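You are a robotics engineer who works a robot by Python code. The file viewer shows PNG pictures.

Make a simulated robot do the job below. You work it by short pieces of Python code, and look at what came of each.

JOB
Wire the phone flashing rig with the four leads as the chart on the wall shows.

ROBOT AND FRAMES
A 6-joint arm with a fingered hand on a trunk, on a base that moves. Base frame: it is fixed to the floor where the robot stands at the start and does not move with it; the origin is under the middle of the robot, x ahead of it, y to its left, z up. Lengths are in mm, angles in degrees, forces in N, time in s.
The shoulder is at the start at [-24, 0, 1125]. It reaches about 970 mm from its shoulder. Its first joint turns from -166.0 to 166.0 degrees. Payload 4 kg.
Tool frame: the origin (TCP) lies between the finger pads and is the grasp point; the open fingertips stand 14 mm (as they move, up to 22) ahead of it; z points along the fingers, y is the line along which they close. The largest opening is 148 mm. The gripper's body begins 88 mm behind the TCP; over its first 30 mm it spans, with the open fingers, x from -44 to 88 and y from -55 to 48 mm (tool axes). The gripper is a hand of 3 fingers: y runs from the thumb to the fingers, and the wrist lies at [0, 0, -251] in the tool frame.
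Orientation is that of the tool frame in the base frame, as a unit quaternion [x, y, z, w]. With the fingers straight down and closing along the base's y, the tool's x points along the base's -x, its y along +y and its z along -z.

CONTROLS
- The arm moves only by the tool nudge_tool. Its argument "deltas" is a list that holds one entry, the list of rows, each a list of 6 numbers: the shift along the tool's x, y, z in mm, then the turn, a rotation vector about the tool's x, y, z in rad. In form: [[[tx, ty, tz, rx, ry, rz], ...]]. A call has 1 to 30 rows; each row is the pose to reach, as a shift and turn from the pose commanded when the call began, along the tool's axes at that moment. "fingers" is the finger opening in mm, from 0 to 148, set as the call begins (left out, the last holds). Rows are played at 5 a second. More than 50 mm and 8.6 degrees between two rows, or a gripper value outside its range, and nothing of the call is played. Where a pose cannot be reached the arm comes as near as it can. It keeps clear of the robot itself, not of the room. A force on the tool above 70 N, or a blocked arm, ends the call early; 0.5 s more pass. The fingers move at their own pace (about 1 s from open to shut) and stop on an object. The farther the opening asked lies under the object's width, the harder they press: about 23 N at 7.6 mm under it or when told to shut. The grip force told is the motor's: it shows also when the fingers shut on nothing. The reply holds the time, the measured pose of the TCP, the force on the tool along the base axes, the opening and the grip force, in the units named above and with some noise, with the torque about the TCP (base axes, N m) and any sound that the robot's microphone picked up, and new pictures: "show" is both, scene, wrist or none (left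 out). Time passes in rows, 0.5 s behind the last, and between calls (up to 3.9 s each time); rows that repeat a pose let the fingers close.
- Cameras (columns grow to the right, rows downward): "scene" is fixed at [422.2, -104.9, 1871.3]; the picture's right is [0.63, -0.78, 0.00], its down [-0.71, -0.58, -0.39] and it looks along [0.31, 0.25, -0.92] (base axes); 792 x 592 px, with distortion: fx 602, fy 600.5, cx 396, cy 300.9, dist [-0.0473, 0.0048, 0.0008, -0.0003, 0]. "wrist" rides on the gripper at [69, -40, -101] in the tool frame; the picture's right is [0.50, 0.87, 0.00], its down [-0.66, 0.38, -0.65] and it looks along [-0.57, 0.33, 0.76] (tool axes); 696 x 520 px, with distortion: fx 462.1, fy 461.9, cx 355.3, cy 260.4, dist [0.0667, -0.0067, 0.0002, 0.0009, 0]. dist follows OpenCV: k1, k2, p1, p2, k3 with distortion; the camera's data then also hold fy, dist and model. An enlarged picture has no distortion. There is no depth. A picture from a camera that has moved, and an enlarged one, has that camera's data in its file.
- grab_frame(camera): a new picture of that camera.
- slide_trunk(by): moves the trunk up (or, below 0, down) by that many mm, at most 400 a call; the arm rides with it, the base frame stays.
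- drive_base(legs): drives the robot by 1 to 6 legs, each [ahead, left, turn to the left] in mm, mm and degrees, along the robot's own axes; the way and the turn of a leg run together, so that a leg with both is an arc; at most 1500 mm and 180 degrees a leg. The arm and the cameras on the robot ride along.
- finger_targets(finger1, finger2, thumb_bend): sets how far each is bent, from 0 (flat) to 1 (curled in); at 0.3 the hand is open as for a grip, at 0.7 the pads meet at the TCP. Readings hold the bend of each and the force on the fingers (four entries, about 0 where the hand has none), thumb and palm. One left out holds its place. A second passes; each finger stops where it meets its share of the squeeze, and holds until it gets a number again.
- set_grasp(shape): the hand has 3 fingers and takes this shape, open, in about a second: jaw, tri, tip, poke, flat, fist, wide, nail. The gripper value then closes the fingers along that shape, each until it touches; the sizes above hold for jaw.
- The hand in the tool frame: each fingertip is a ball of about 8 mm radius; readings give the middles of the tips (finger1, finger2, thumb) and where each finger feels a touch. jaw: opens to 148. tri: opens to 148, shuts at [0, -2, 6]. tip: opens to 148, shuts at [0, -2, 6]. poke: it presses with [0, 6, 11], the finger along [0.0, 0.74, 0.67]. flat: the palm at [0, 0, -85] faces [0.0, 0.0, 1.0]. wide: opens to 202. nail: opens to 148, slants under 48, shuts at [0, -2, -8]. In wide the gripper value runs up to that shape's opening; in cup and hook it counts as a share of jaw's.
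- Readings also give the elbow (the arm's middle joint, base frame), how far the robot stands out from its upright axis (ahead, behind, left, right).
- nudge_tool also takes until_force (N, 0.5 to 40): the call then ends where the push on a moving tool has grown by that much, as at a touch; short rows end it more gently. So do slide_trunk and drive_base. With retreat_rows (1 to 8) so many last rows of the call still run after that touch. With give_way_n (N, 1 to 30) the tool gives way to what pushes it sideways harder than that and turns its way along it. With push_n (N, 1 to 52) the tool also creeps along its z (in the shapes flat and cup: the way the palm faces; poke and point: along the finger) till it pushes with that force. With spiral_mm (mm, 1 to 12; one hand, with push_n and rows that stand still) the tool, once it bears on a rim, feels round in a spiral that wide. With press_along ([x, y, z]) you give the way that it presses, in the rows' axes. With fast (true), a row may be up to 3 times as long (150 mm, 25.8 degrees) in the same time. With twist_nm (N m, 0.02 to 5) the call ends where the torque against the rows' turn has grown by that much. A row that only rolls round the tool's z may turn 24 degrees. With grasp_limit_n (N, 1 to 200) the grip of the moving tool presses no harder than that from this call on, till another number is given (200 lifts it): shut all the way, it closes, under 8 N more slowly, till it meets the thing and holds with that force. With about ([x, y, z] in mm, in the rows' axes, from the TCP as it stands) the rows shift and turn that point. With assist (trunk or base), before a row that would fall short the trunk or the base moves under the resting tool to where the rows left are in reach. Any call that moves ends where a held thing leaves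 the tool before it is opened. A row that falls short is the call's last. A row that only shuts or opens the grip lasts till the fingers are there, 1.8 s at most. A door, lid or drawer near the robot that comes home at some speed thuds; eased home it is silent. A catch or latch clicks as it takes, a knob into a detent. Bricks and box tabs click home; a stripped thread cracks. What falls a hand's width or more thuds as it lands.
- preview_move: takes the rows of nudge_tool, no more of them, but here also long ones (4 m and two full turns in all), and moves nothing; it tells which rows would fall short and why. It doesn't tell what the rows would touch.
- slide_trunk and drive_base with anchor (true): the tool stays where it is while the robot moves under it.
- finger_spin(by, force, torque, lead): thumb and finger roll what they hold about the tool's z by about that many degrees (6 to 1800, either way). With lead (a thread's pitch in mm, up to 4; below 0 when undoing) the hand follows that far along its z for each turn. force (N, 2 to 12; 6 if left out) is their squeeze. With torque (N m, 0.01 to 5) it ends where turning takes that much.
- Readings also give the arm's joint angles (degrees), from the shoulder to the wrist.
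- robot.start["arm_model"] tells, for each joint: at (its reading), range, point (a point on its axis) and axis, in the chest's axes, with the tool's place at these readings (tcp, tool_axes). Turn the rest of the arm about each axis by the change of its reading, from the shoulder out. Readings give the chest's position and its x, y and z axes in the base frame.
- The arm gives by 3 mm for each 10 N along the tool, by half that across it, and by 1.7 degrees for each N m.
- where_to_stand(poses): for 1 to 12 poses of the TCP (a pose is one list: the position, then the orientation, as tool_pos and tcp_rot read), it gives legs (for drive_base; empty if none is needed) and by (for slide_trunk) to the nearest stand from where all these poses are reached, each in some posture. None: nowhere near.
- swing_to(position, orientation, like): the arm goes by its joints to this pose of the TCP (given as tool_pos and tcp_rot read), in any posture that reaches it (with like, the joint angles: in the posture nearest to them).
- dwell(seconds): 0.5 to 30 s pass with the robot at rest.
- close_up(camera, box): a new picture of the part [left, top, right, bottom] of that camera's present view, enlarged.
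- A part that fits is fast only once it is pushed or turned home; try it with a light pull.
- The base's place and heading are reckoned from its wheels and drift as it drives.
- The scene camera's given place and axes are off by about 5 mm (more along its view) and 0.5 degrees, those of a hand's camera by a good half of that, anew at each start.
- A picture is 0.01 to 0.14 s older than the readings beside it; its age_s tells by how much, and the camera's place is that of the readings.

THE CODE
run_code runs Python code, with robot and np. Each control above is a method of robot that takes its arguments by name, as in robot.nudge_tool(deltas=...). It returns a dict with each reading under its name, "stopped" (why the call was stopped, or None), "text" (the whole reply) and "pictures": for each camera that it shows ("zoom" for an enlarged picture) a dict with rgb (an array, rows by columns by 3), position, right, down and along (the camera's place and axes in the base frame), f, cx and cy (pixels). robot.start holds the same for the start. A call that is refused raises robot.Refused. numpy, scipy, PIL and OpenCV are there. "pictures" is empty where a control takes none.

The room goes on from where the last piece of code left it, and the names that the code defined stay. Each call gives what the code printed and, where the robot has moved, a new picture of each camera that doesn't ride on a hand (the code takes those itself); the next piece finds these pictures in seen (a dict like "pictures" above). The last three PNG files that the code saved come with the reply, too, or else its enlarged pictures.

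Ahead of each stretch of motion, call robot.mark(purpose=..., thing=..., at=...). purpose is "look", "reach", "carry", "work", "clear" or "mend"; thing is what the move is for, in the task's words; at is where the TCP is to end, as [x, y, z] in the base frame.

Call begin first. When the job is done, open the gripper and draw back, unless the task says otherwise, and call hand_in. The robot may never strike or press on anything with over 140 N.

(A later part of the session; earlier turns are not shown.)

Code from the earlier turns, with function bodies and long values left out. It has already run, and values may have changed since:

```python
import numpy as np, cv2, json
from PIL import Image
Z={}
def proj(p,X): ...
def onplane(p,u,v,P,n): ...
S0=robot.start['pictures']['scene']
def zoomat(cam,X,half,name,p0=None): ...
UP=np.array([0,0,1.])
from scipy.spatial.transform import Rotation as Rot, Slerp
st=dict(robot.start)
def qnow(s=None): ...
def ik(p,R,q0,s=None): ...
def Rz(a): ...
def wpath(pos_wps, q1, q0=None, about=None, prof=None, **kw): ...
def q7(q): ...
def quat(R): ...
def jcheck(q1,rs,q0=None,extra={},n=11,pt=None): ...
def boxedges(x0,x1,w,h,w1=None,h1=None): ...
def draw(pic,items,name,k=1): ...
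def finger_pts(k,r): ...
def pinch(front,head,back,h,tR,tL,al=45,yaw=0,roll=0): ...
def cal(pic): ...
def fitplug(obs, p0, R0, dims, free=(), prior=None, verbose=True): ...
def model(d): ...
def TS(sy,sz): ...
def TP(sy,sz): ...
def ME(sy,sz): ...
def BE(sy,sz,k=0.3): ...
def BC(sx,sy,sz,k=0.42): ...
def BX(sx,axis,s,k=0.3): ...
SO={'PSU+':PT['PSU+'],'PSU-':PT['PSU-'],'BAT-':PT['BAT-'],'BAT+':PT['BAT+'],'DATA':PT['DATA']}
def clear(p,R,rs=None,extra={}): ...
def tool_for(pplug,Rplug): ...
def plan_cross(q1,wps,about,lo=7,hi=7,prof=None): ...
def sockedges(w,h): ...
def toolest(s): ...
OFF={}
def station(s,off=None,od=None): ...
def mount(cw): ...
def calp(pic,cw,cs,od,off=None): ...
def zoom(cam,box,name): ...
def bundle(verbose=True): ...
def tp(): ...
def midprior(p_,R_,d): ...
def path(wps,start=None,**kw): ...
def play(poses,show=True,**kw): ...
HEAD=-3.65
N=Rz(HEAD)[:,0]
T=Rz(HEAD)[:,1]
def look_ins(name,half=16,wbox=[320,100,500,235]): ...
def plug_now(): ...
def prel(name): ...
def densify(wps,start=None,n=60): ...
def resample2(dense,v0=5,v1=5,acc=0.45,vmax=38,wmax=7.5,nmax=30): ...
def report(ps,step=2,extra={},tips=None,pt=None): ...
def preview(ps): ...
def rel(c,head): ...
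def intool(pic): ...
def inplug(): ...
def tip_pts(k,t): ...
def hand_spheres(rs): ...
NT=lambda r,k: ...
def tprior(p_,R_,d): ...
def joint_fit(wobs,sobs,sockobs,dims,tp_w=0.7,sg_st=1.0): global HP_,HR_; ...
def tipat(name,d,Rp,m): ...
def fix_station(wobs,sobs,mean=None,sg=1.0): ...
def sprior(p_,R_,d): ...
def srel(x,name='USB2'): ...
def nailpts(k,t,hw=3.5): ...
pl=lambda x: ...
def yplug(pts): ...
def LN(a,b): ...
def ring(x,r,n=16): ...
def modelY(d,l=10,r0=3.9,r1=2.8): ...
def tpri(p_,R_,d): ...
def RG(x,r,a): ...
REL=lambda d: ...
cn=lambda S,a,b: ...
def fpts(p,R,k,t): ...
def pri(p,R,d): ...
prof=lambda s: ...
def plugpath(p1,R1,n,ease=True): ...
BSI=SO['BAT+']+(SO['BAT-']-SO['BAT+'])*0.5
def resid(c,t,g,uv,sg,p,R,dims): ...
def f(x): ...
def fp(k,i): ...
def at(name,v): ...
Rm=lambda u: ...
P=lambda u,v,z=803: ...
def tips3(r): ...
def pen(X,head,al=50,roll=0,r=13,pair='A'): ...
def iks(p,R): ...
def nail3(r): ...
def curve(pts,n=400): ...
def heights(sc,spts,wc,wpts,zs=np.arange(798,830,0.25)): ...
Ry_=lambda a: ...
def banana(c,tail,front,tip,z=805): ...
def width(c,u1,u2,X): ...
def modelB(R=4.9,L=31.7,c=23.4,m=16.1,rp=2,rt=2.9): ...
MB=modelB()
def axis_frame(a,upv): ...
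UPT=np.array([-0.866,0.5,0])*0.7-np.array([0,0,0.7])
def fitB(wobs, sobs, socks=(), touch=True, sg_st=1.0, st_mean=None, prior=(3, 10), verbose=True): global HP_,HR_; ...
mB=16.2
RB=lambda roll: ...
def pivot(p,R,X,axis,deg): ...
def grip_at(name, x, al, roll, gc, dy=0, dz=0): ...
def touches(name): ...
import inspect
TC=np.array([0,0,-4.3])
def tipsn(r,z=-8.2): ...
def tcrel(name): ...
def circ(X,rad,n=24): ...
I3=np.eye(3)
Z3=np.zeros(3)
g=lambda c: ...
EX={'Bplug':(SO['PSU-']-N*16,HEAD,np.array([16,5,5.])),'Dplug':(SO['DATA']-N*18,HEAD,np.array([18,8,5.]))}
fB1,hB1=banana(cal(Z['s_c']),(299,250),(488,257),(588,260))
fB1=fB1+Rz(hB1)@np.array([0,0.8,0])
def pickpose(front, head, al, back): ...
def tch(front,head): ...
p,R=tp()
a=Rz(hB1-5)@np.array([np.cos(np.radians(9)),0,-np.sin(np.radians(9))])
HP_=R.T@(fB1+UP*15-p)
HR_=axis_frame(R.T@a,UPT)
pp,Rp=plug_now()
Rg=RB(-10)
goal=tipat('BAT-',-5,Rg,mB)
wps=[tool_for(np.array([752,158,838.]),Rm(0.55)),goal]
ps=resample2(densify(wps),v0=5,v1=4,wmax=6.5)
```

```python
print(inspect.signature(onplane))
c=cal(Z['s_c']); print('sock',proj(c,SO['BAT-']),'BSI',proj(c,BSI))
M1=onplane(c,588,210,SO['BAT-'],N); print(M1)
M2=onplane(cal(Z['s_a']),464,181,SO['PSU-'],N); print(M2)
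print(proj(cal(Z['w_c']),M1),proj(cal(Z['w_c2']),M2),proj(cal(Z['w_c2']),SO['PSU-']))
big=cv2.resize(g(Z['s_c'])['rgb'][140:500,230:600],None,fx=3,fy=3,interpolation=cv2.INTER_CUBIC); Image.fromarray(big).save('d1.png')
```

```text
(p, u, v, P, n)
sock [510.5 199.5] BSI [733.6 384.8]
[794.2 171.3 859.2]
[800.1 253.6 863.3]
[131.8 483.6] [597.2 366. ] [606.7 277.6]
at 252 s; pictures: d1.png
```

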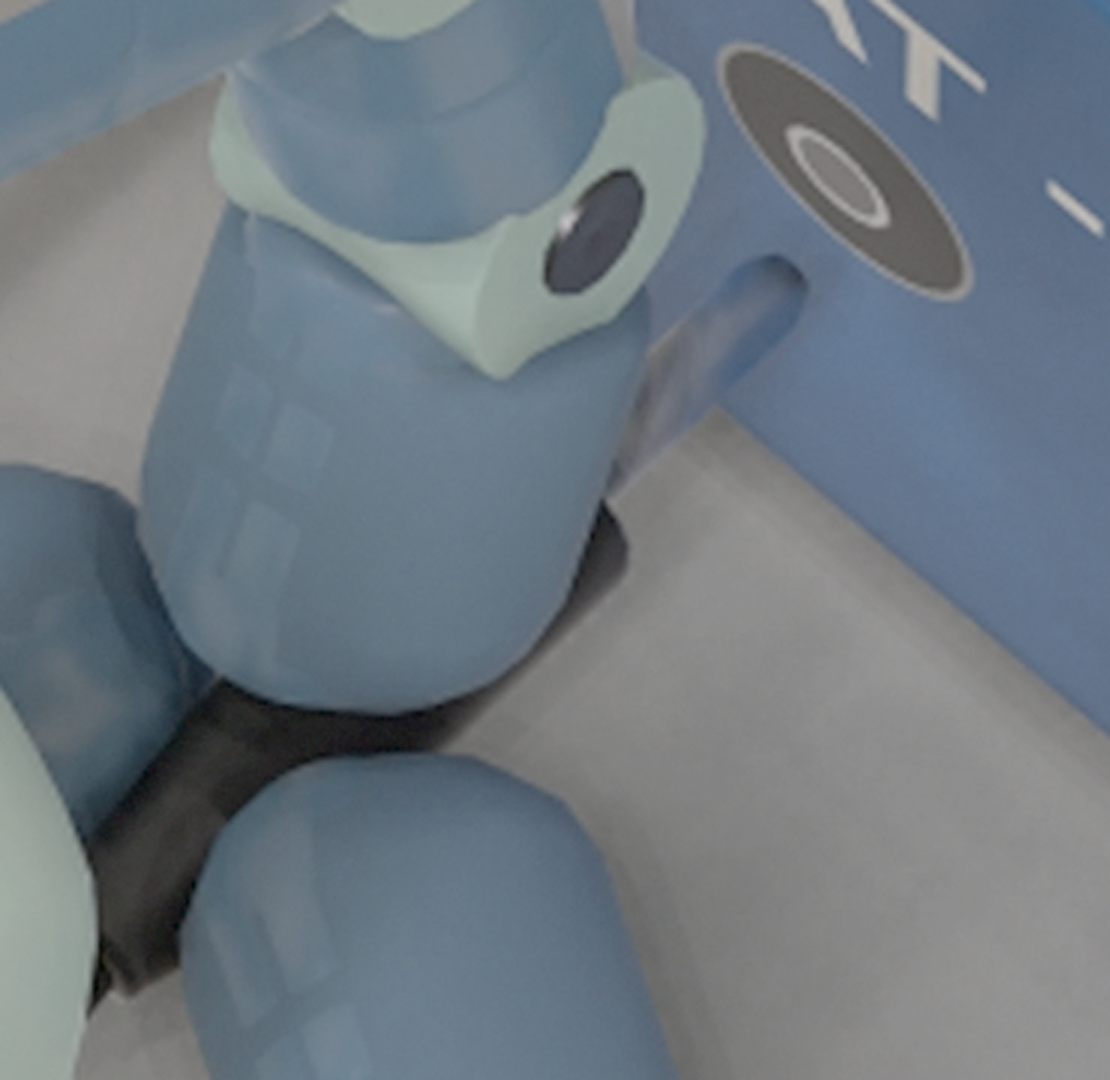

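```python
fitB([(Z['w_c'],-31.6,(356,228),0.2)],[(Z['s_c'],-31.6,(258.5,456),0.35),(Z['s_c'],0,(416.4,301),0.3),(Z['s_c'],16.2,(495.3,229.6),0.2)],socks=[(Z['w_c'],M1,(152,494)),(Z['w_c2'],M2,(603,374)),(Z['w_c2'],SO['PSU-'],(610,287))],st_mean=(-0.5,-1.5,-1.0),prior=(1.5,3))
inplug(); prel('BAT-'); pp,Rp=plug_now(); print('tip',Rz(-HEAD)@(pp+Rp[:,0]*mB-SO['BAT-'])); print(OFF[st['time']])
draw(g(intool(Z['w_c'])),[(MB,HP_,HR_)],'d1.png',2)
draw(g(cal(Z['s_c'])),[(MB,pp,Rp),(circ(SO['BAT-'],7.5),Z3,I3)],'d2.png',2)
```

```text
x [-1.2  0.7  1.2  0.1 -0.3 -1.4 -1.8 -1.4] sd [0.4 0.2 0.6 1.  0.6 0.3 0.1 0.1] 
res [ 0.1  0.3  0.5  0.4 -0.1  2.   0.1 -0.9 -1.3  5.1 -1.5 -1.9  2.3 -3.6
 -0.2  0.4  2.1] 
alpha_rel 42.1
tips [[-27.7, 10.0, 2.2], [-15.3, -0.8, 12.7], [-24.7, -10.4, 2.0]] touch [[-23.8, 3.5, -2.4], [-14.9, -0.8, 4.6], [-24.1, -5.2, -3.1]] tool z [0.67, 0.04, -0.74]
plug rel. socket (fwd,left,up) [-20.6  -1.   -0.8] [-4.3  0.2 -9.6]
tip [-4.4 -1.2 -0.9]
[-1.4 -1.8 -1.4  0.   0.   0. ]
at 252 s; pictures: d1.png, d2.png
```

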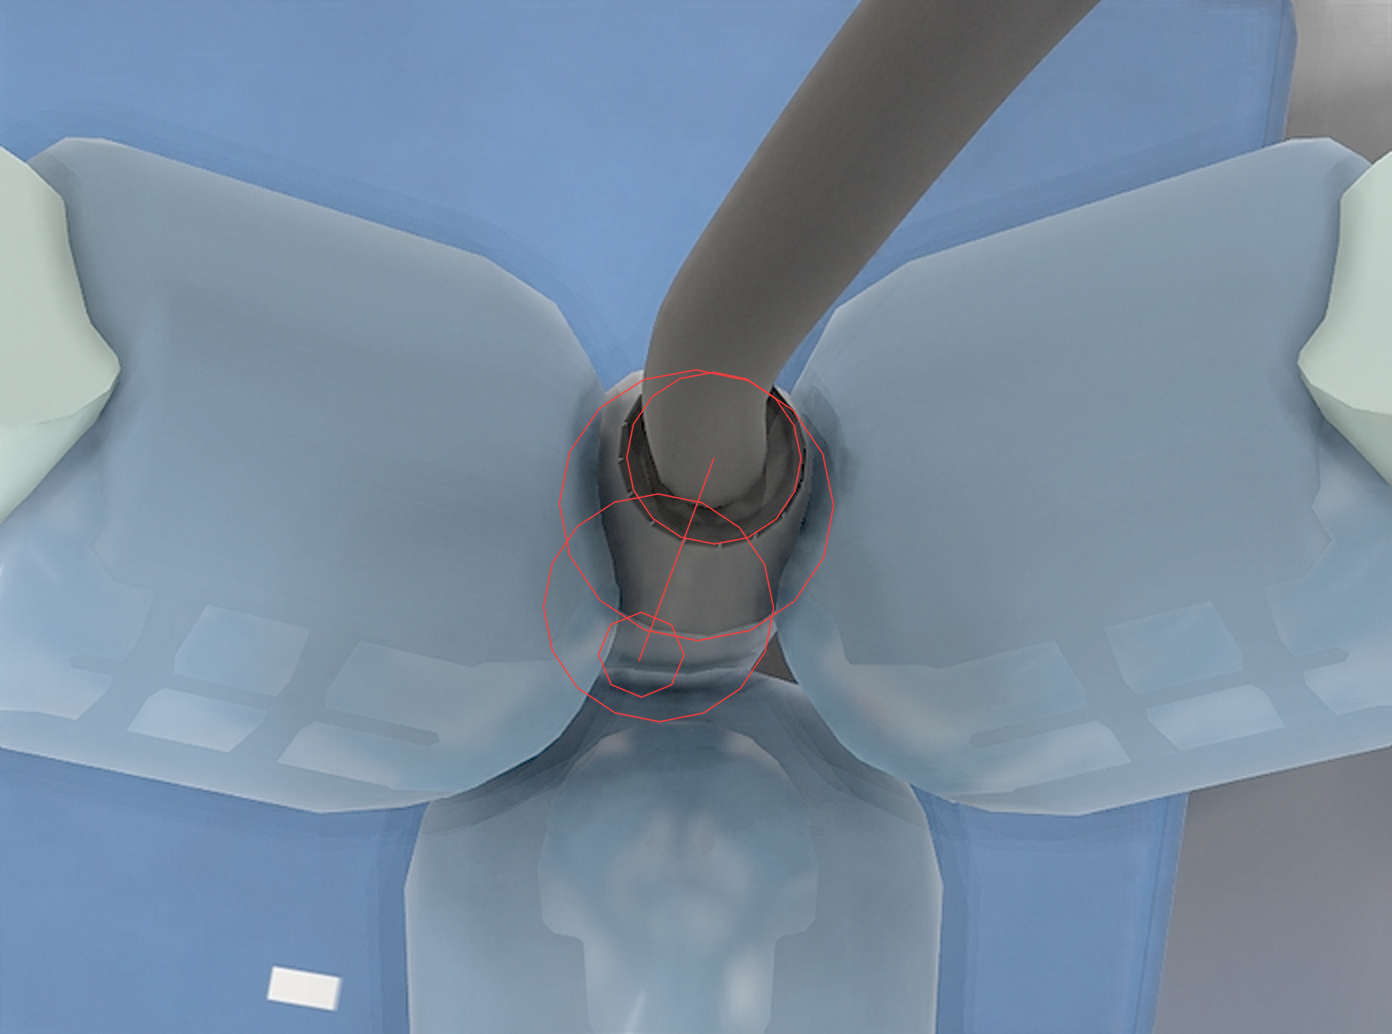

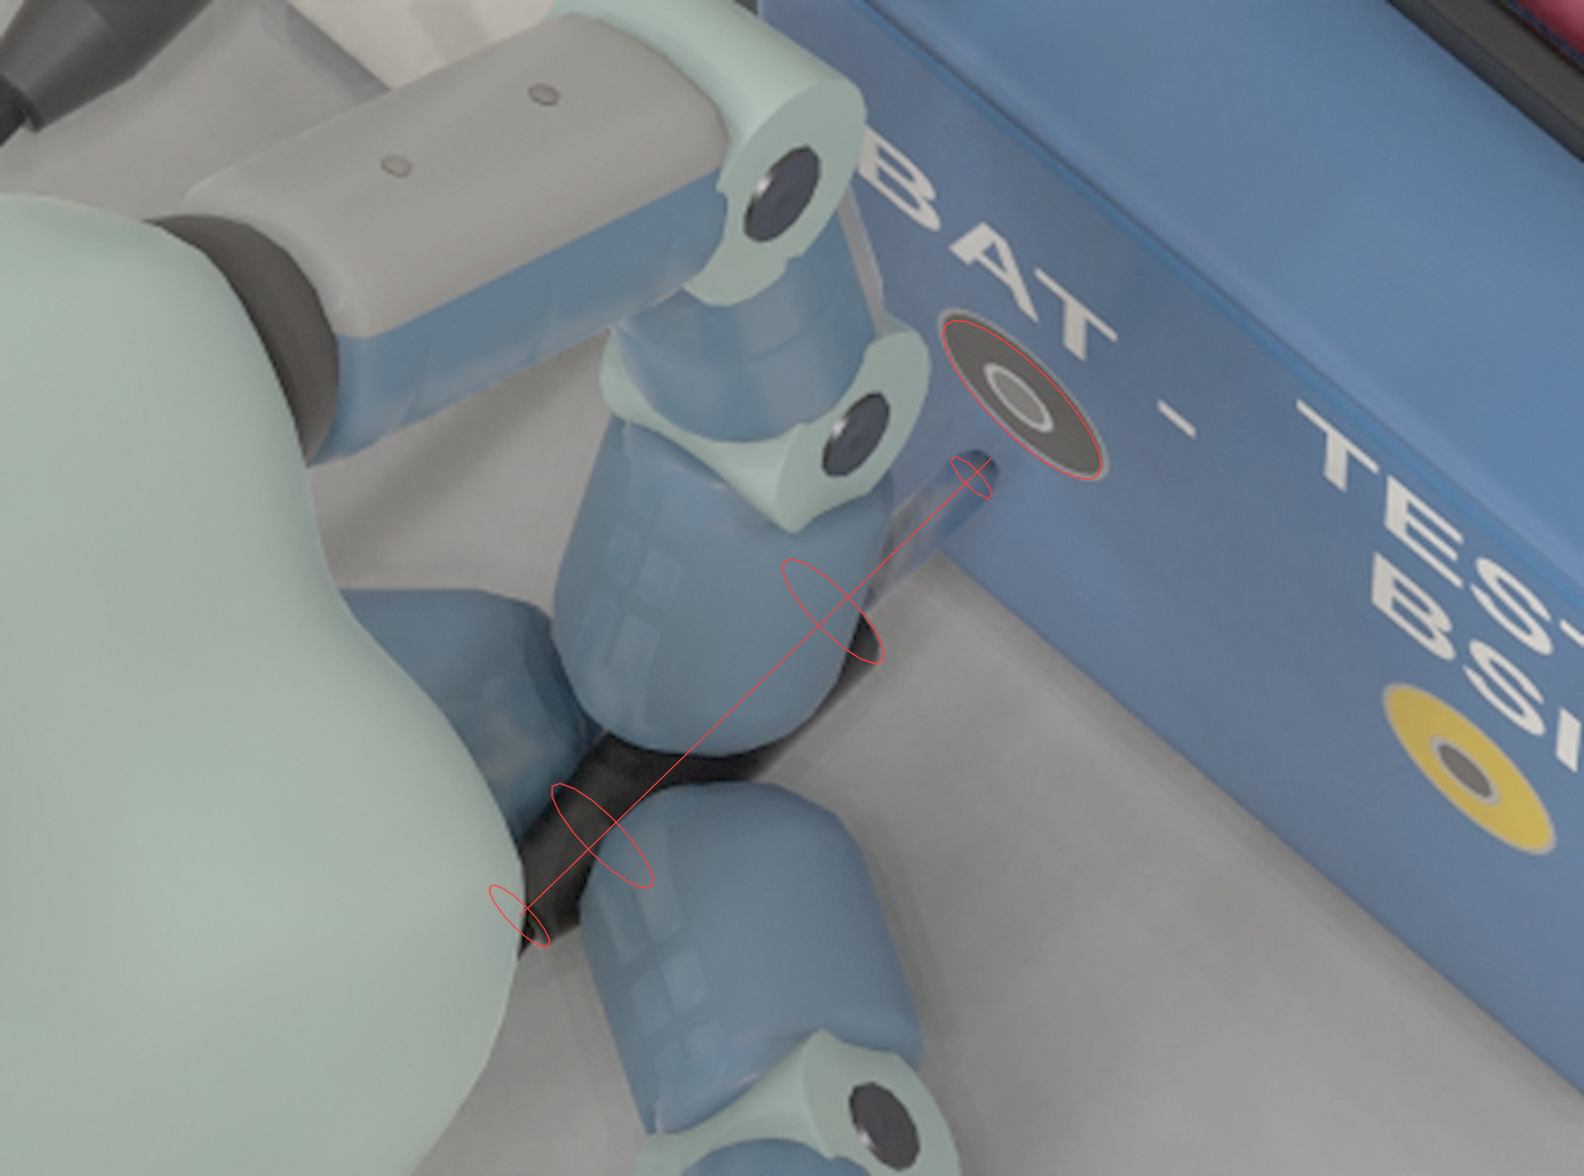

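```python
off=OFF[st['time']].copy()
print(clear(*tipat('BAT-',6,Rg,mB),None,EX))
robot.mark(purpose='work',thing='black plug into BAT −',at=tipat('BAT-',16,Rg,mB)[0].round(0).tolist())
ps=[tipat('BAT-',d,Rg,mB) for d in (-3,-1,1,3.5,6)]
r=play(ps,until_force=3.5); OFF[st['time']]=off
prel('BAT-'); inplug()
zw=zoom('wrist',[265,160,455,302],'w_c')
zb=zoomat('scene',SO['BAT-']-N*22,22,'s_c',cal(S0))
```

```text
{'table': [(26.3, 'f1mid1.0'), (27.4, 'f1dist0.0'), (34.7, 'f1prox1.0'), (36.6, 'thmid1.0')], 'psu': (23.1, 'f2prox1.0'), 'cradle': (2.1, 'f2mid1.0')}
t 253.3 pos [770.1, 188.6, 842.1] F [-2.7, -0.8, -0.2] M [0.0, 0.01, -0.01] stopped None
  q [-23.2, 50.4, 0.0, 89.3, -99.0, 25.4, 50.2] bend [0.73, 0.74, 0.61] tips [[11.3, 5.6, -9.8], [-8.3, 4.7, -10.2], [-0.1, -11.6, -8.4]] ff [10.3, 2.9, 0.0, 0.0, 10.6, 0.0] w 9.3
   {'touch': [[8.4, 0.4, -4.2], [-3.6, 1.2, -3.2], [4.1, -8.1, -3.9]], "joints allow a turn about the tool's z of": [120.0, -220.0]}
plug rel. socket (fwd,left,up) [-11.2  -0.7  -0.4] [ -3.7   0.2 -10.3]
tips [[-27.7, 10.0, 2.2], [-15.2, 0.1, 13.6], [-24.7, -10.4, 2.0]] touch [[-23.7, 4.3, -2.0], [-14.8, -0.5, 4.5], [-23.4, -5.2, -2.6]] tool z [0.67, 0.04, -0.74]
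at 253 s; pictures: scene, w_c.png, s_c.png
```

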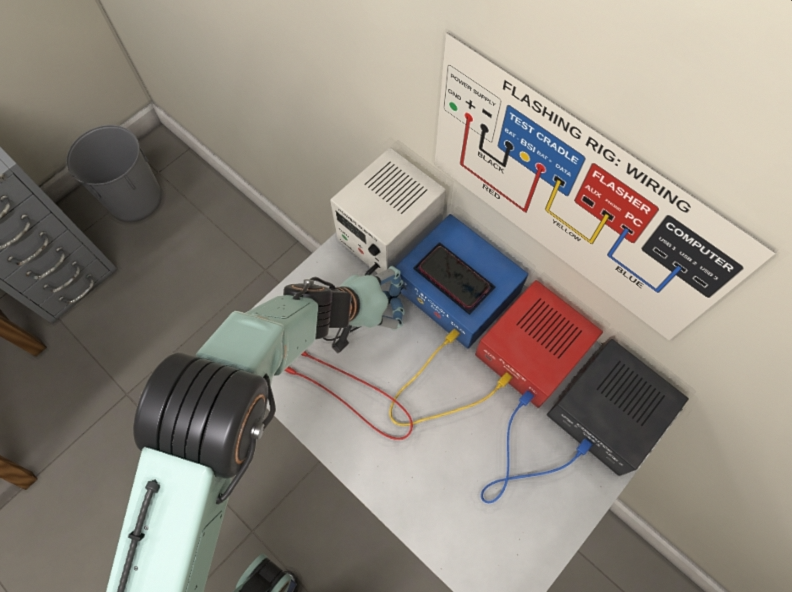

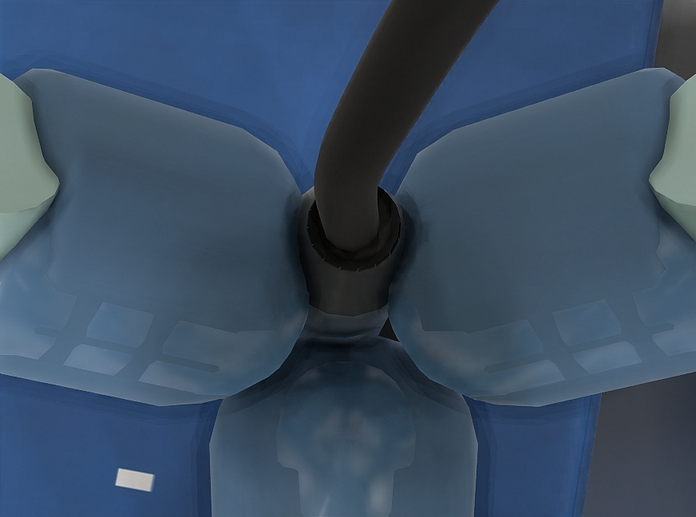

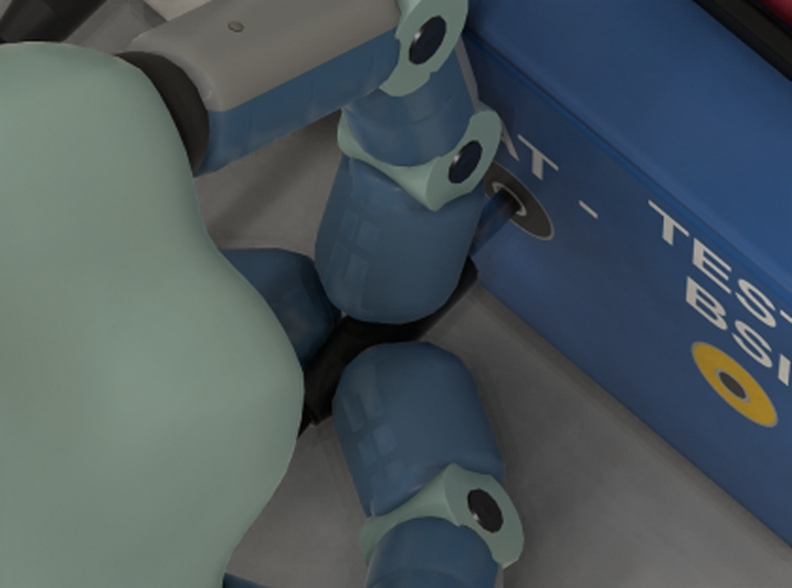

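```python
def lean(name,Rg,steps,xc=-23.5,zc=-2.4,d0=None):
    # pivot the hand about the pair's nail line while that line advances along the socket's axis
    p,R=tp(); pp,Rp=plug_now(); X=pp+Rp@np.array([xc,0,zc]); out=[]
    for adv,deg,dy,dz in steps:
        p1,R1=pivot(p,R,X,Rg[:,1],-deg); out.append((p1+N*adv+T*dy+UP*dz,R1))
    return out
ps=lean('BAT-',Rg,[(0,2.5,0.2,0),(0.5,6,0.4,0.1),(1.8,9.5,0.5,0.2),(3.3,12.5,0.5,0.2),(4.6,14.5,0.5,0.2)])
report(ps,1,extra=EX)
r=play(ps,until_force=5); OFF[st['time']]=off
tcrel('BAT-')
zw=zoom('wrist',[265,160,455,302],'w_c')
zb=zoomat('scene',SO['BAT-']-N*22,22,'s_c',cal(S0))
```

```text
0 [768. 187. 841.] [ -23.   51.   91. -108.   27.   59.] 0 (25.2, 'f1mid1.0') {'psu': (24.0, 'f2prox1.0'), 'cradle': (4.3, 'f2mid1.0')}
1 [769. 187. 842.] [ -24.   51.   93. -117.   30.   68.] 0 (24.3, 'f1mid1.0') {'cradle': (6.1, 'f2mid1.0')}
2 [770. 187. 842.] [ -24.   52.   95. -125.   34.   76.] 0 (19.7, 'cam') {'cradle': (7.1, 'f2mid1.0')}
3 [771. 187. 843.] [ -24.   52.   95. -130.   37.   80.] 0 (12.9, 'cam') {'cradle': (7.6, 'f2mid1.0')}
4 [772. 187. 843.] [ -24.   53.   96. -133.   40.   83.] 0 (8.3, 'cam') {'cradle': (7.7, 'f2mid1.0')}
t 254.8 pos [774.2, 190.2, 844.2] F [-3.4, -0.6, -0.5] M [0.0, 0.03, -0.03] stopped None
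  q [-24.1, 52.8, 0.0, 95.8, -132.6, 39.4, 83.1] bend [0.73, 0.77, 0.61] tips [[11.3, 5.6, -9.8], [-3.9, 2.5, -13.0], [-0.5, -13.1, -9.0]] ff [10.3, 1.8, 0.0, 0.1, 10.4, 0.0] w 9.7
   {'touch': [[9.7, 0.2, -4.8], [0.8, -1.2, -5.8], [3.3, -8.2, -3.2]], "joints allow a turn about the tool's z of": [90.0, -250.0]}
TC [-26.3   1.7   3.9] F [-3.4 -0.8 -0.5] touch [[-31.6, 5.1, -3.5], [-28.2, 0.9, 3.8], [-28.9, -5.0, -1.4]]
at 255 s; pictures: scene, w_c.png, s_c.png
```

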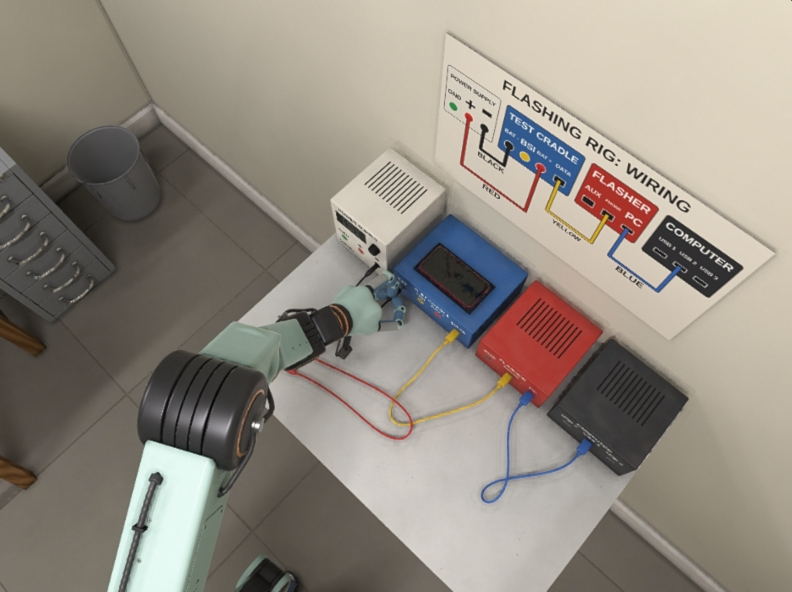

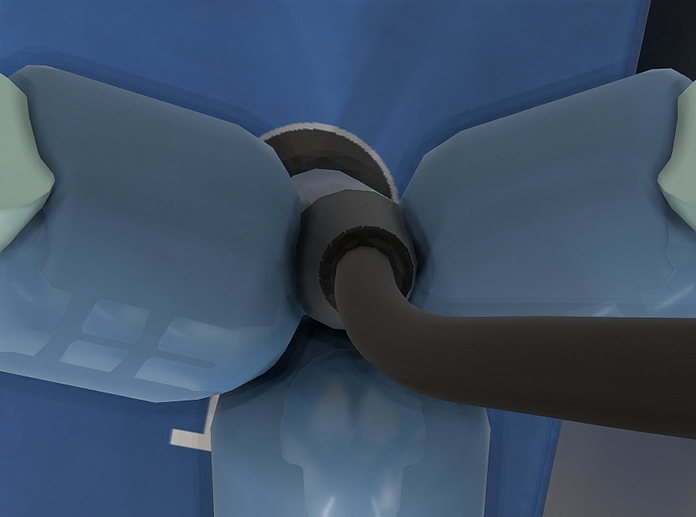

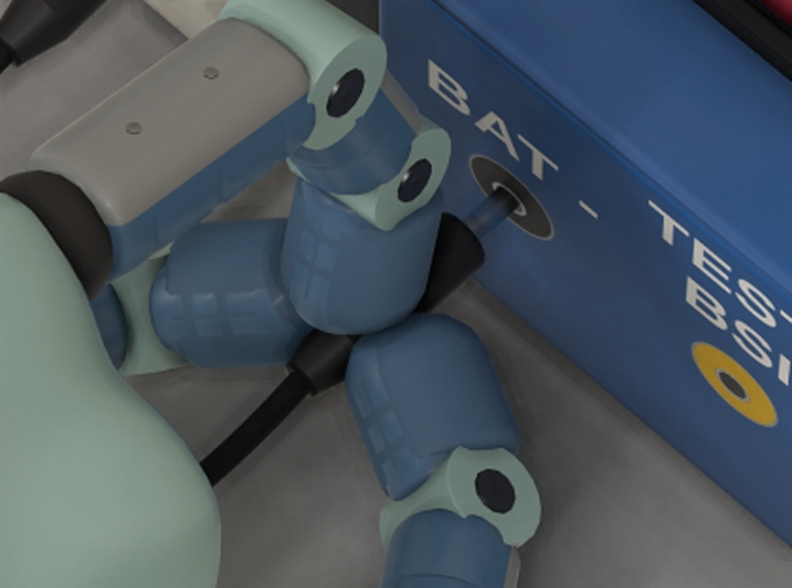

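```python
p,R=tp(); HP_=R.T@(SO['BAT-']-N*9-p); HR_=axis_frame(R.T@N,UPT)
fitB([(Z['w_c'],-31.6,(368,275),0.2),(Z['w_c'],-23.4,(357,258),0.25)],[(Z['s_c'],-31.6,(301,380),0.25),(Z['s_c'],0,(461,238),0.25)],socks=[(Z['w_c'],SO['BAT-'],(316,206))],st_mean=off[:3],prior=(3,10))
inplug(); prel('BAT-'); pp,Rp=plug_now(); print('tip',Rz(-HEAD)@(pp+Rp[:,0]*mB-SO['BAT-']),'tail',Rz(-HEAD)@(pp-Rp[:,0]*31.6-SO['BAT-'])); print(OFF[st['time']])
draw(g(cal(Z['w_c'])),[(MB,pp,Rp),(circ(SO['BAT-'],7.9),Z3,I3)],'d1.png',2)
draw(g(cal(Z['s_c'])),[(MB,pp,Rp),(circ(SO['BAT-'],7.5),Z3,I3)],'d2.png',2)
```

```text
x [ 1.5  0.4  0.   3.9 -1.4 -1.  -1.9  0.3] sd [0.7 0.4 0.9 1.2 0.8 0.9 0.1 0.1] 
res [ 0.1 -0.2 -0.2 -0.2  0.2  0.1  0.   0.3 -0.3  0.1  1.  -0.6  2.5] 
alpha_rel 60.2
tips [[-26.2, 9.5, 0.6], [-22.5, -0.3, 12.5], [-23.4, -12.4, 1.4]] touch [[-22.1, 4.3, -2.9], [-19.1, -1.0, 3.8], [-19.3, -6.0, -2.3]] tool z [0.87, 0.06, -0.49]
plug rel. socket (fwd,left,up) [-9.3  0.9  0.6] [-5.7  3.6 -9.8]
tip [ 6.9  0.3 -0.4] tail [-40.8   2.    2.6]
[-1.  -1.9  0.3  0.   0.   0. ]
at 255 s; pictures: d1.png, d2.png
```

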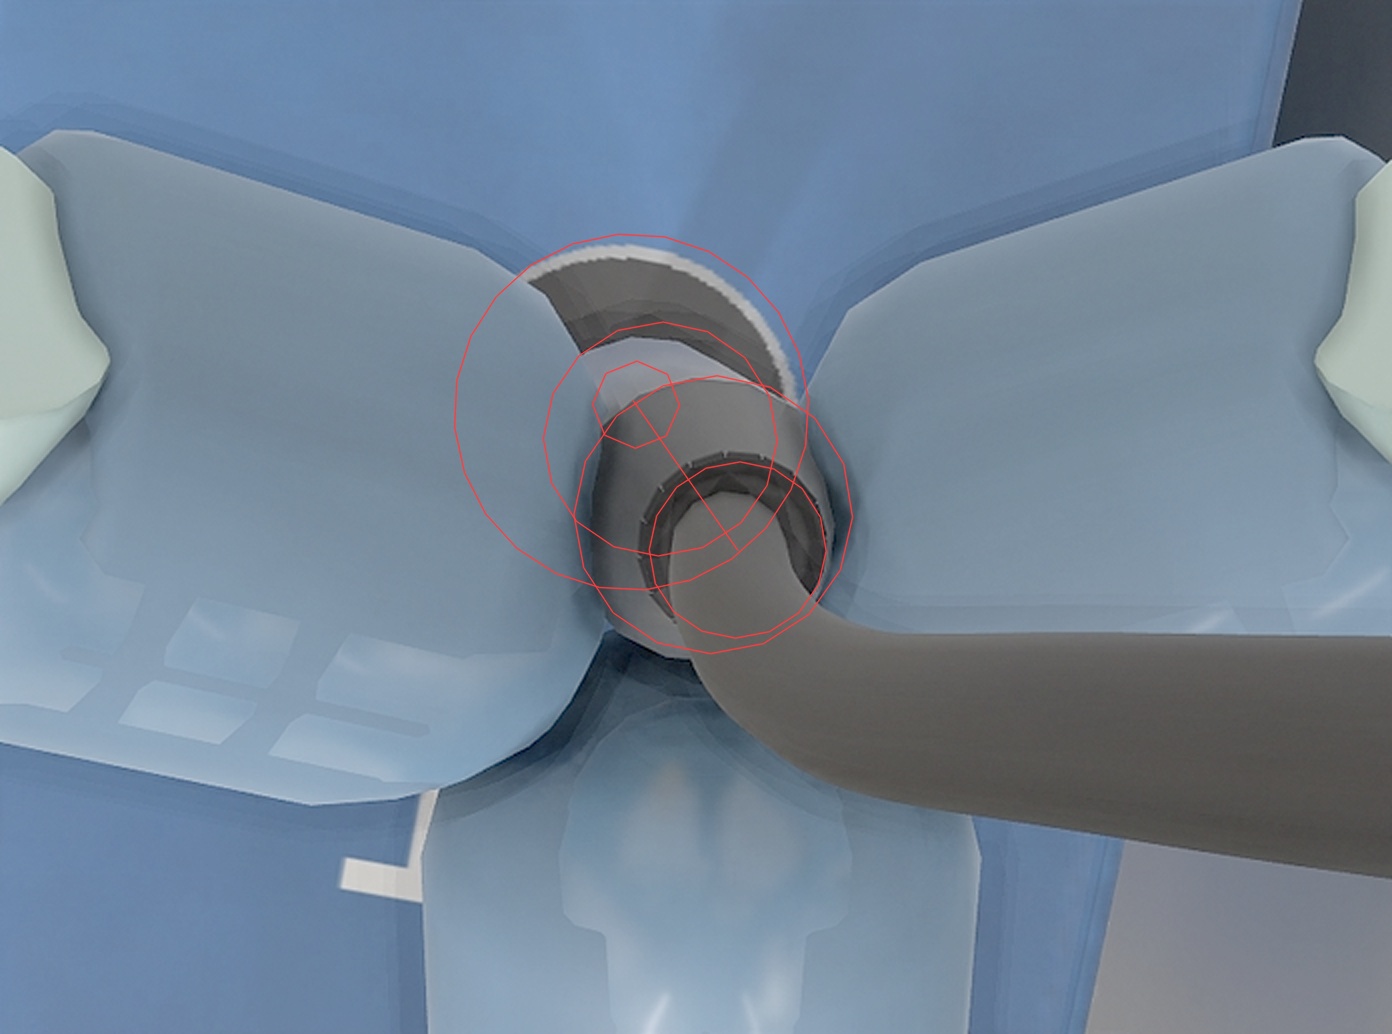

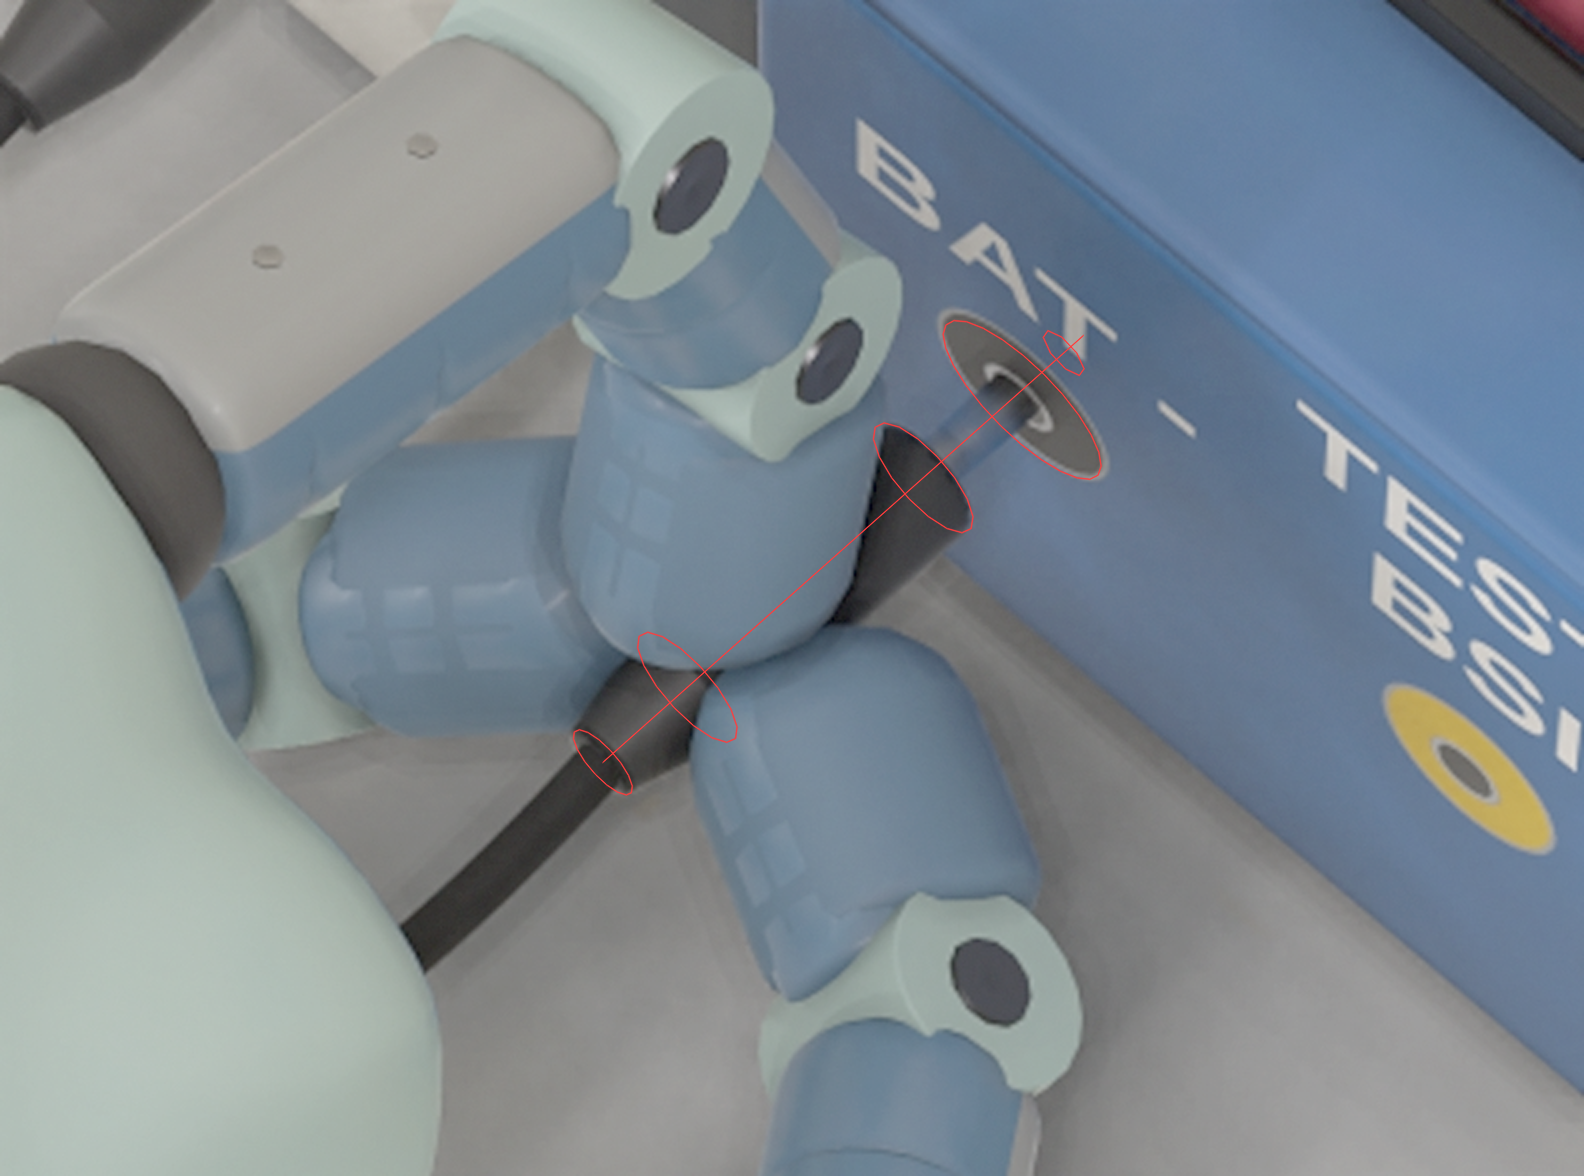

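```python
off=OFF[st['time']].copy()
p,R=tp(); print(clear(p,R,None,EX))
ps=[(p-T*1.0-UP*1.2,R)]+[(p-T*1.5-UP*1.8+N*d,R) for d in (0.8,2.5,4.5,6.5)]
r=play(ps,until_force=8); OFF[st['time']]=off
tcrel('BAT-'); prel('BAT-'); print(clear(*tp(),None,EX))
zw=zoom('wrist',[265,160,455,302],'w_c')
zb=zoomat('scene',SO['BAT-']-N*22,22,'s_c',cal(S0))
```

```text
{'table': [(9.9, 'cam'), (23.9, 'f1mid1.0'), (25.0, 'f1dist0.0'), (25.4, 'f1prox1.0')], 'cradle': (9.5, 'f2mid1.0')}
t 256.3 pos [778.8, 187.6, 843.3] F [-6.7, 1.3, -0.3] M [-0.01, 0.04, 0.0] stopped None
  q [-23.6, 53.3, 0.0, 94.9, -132.9, 38.9, 82.9] bend [0.73, 0.77, 0.61] tips [[11.3, 5.6, -9.8], [-3.9, 2.5, -13.0], [-0.5, -13.1, -9.0]] ff [10.2, 3.7, 0.0, 0.0, 9.2, 0.0] w 9.7
   {'touch': [[9.4, -0.6, -4.4], [1.1, -1.5, -6.8], [4.5, -8.0, -4.6]], "joints allow a turn about the tool's z of": [90.0, -250.0]}
TC [-20.8  -0.4   4. ] F [-6.8  0.9 -0.3] touch [[-25.8, 2.1, -3.6], [-23.8, -1.3, 4.1], [-25.1, -6.4, -1.4]]
plug rel. socket (fwd,left,up) [-3.9 -1.4 -1.2] [-5.5  3.6 -9.8]
{'table': [(8.2, 'cam'), (22.0, 'f1mid1.0'), (23.1, 'f1dist0.0'), (23.6, 'f1prox1.0')], 'cradle': (4.1, 'f2mid1.0')}
at 256 s; pictures: scene, w_c.png, s_c.png
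```

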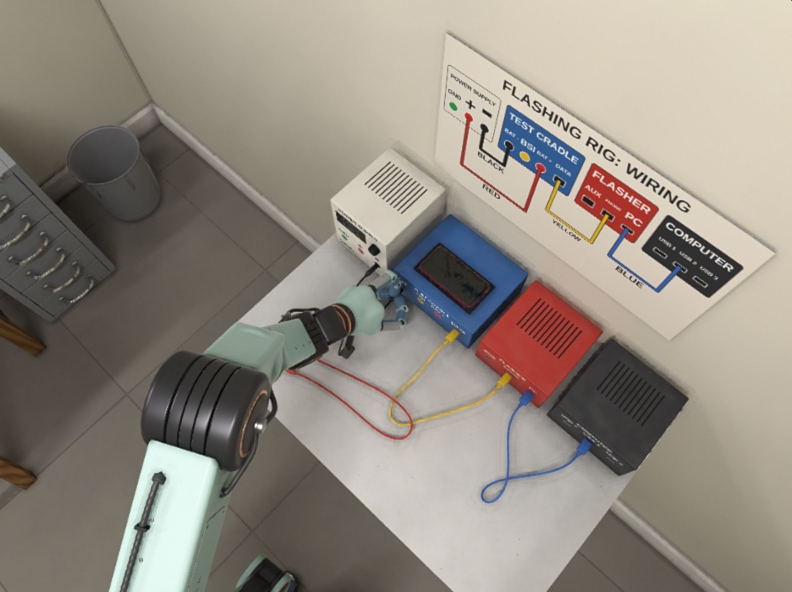

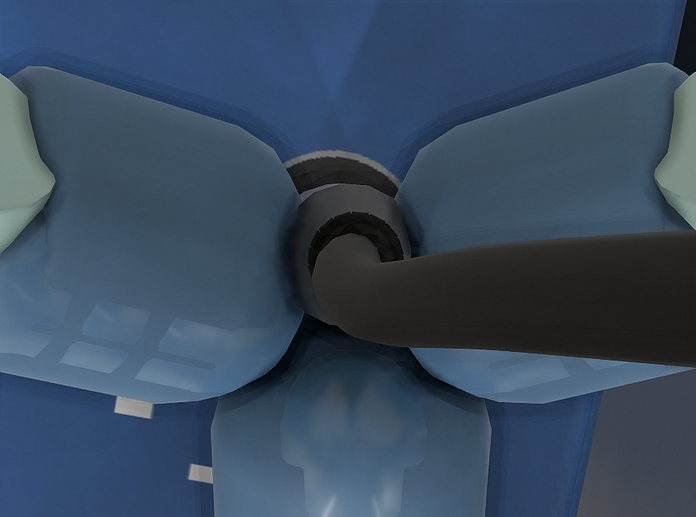

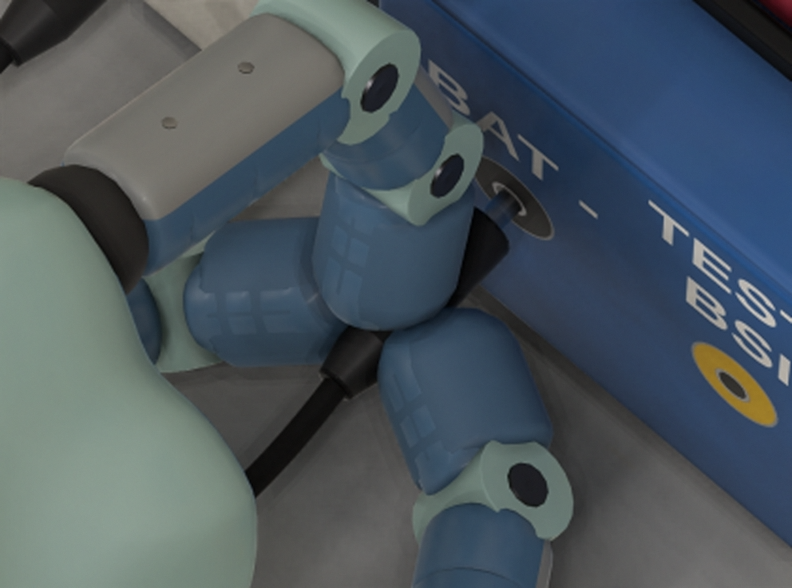

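```python
p,R=tp()
r=play([(p-N*2.6,R)]); OFF[st['time']]=off; tcrel('BAT-')
p,R=tp(); c=Rz(-HEAD)@(p+R@TC-SO['BAT-']); d=np.array([-32.0,0,-0.6])-c; print(d)
ps=[(p+Rz(HEAD)@(d*np.array(k)),R) for k in ([0.65,0.3,0.15],[0.95,0.8,0.7],[1,1,1])]
r=play(ps,fingers=13); OFF[st['time']]=off; tcrel('BAT-')
zw=zoom('wrist',[265,160,455,302],'w_c')
zb=zoomat('scene',SO['BAT-']-N*22,22,'s_c',cal(S0))
draw(g(cal(Z['w_c'])),[(circ(SO['BAT-'],7.5)+circ(SO['BAT-']-N*6,4.85)+circ(SO['BAT-']-N*37.6,2.9),Z3,I3)],'d1.png',1)
```

```text
t 256.7 pos [778.6, 187.7, 843.5] F [-2.6, 1.5, -0.2] M [0.0, 0.03, 0.01] stopped None
  q [-23.7, 53.2, 0.0, 95.1, -133.1, 39.2, 83.1] bend [0.73, 0.77, 0.61] tips [[11.3, 5.6, -9.8], [-3.9, 2.5, -13.0], [-0.5, -13.1, -9.0]] ff [9.9, 3.4, 0.0, 0.1, 8.3, 0.1] w 9.4
   {'touch': [[8.8, -1.0, -4.3], [0.8, -1.1, -6.1], [4.1, -7.6, -4.9]], "joints allow a turn about the tool's z of": [90.0, -250.0]}
TC [-20.8  -0.6   4.6] F [-2.7  1.3 -0.2] touch [[-25.4, 1.4, -2.7], [-23.0, -1.3, 4.7], [-25.1, -6.4, -0.2]]
[-11.2   0.6  -5.2]
t 257.9 pos [769.0, 190.9, 838.4] F [1.7, 0.7, 4.4] M [0.03, 0.01, -0.02] stopped None
  q [-24.3, 53.3, 0.0, 96.6, -133.7, 40.6, 84.6] bend [0.72, 0.75, 0.6] tips [[10.8, 7.2, -8.9], [-7.4, 3.6, -12.3], [-0.4, -14.0, -9.9]] ff [0.1, 4.0, 0.0, 0.0, 0.1, 0.0] w 12.6
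   {'touch': [None, [-4.0, -0.3, -5.0], None], "joints allow a turn about the tool's z of": [80.0, -250.0]}
TC [-30.6   1.5  -0.4] F [1.7 0.8 4.4] touch [[-29.3, -0.0, 3.1]]
at 258 s; pictures: scene, w_c.png, s_c.png, d1.png
```

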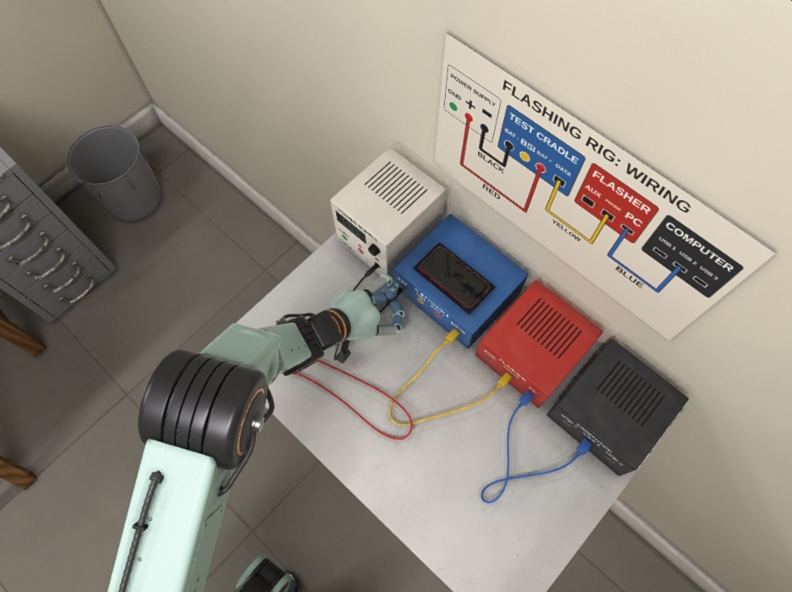

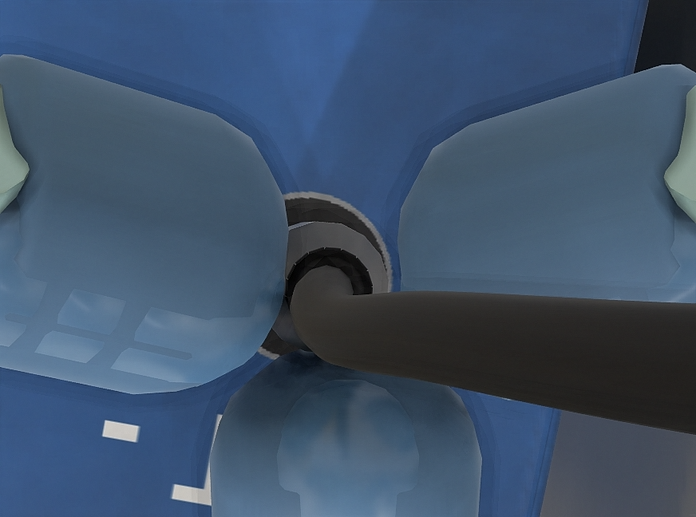

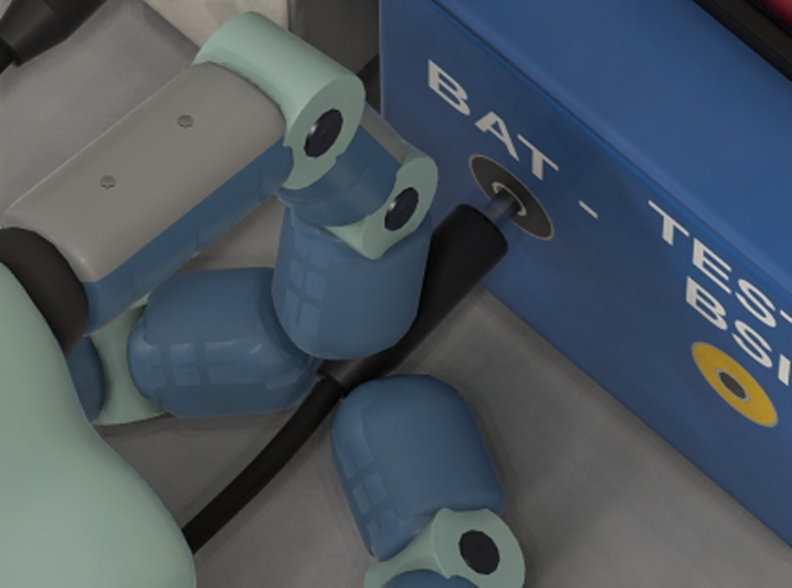

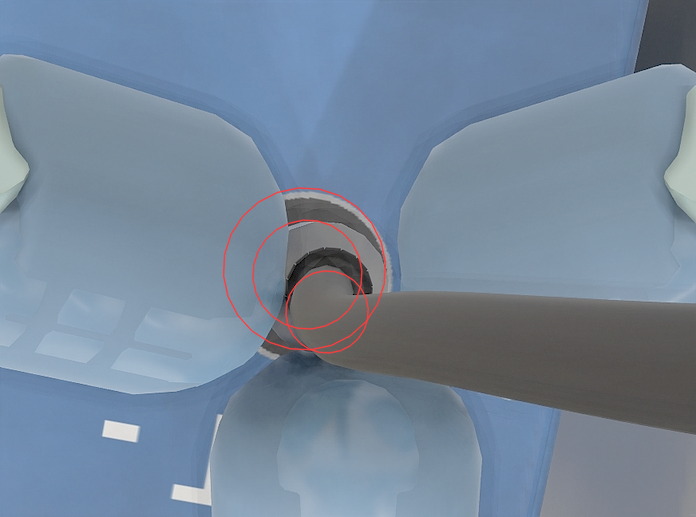

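```python
p,R=tp()
r=play([(p-T*1.1-N*0.3,R)]*2,fingers=20); OFF[st['time']]=off; tcrel('BAT-')
zw=zoom('wrist',[265,160,455,302],'w_c')
draw(g(cal(Z['w_c'])),[(circ(SO['BAT-'],7.5)+circ(SO['BAT-']-N*6,4.85)+circ(SO['BAT-']-N*37.6,2.9),Z3,I3)],'d1.png',1)
```

```text
t 258.4 pos [768.1, 188.2, 838.3] F [-0.6, 0.0, 2.1] M [0.03, -0.02, 0.0] stopped None
  q [-24.2, 53.3, 0.0, 96.9, -134.0, 40.6, 84.9] bend [0.71, 0.76, 0.58] tips [[14.3, 7.6, -9.2], [-8.3, 4.6, -13.5], [-0.3, -17.0, -9.5]] ff [0.0, 1.5, 0.0, 0.0, 0.0, 0.1] w 17.6
   {'touch': [None, [-2.3, 1.0, -7.0], None], "joints allow a turn about the tool's z of": [80.0, -250.0]}
TC [-31.6  -0.7  -1.1] F [-0.6 -0.   2.1] touch [[-32.5, -0.4, 2.5]]
at 259 s; pictures: scene, w_c.png, d1.png
```

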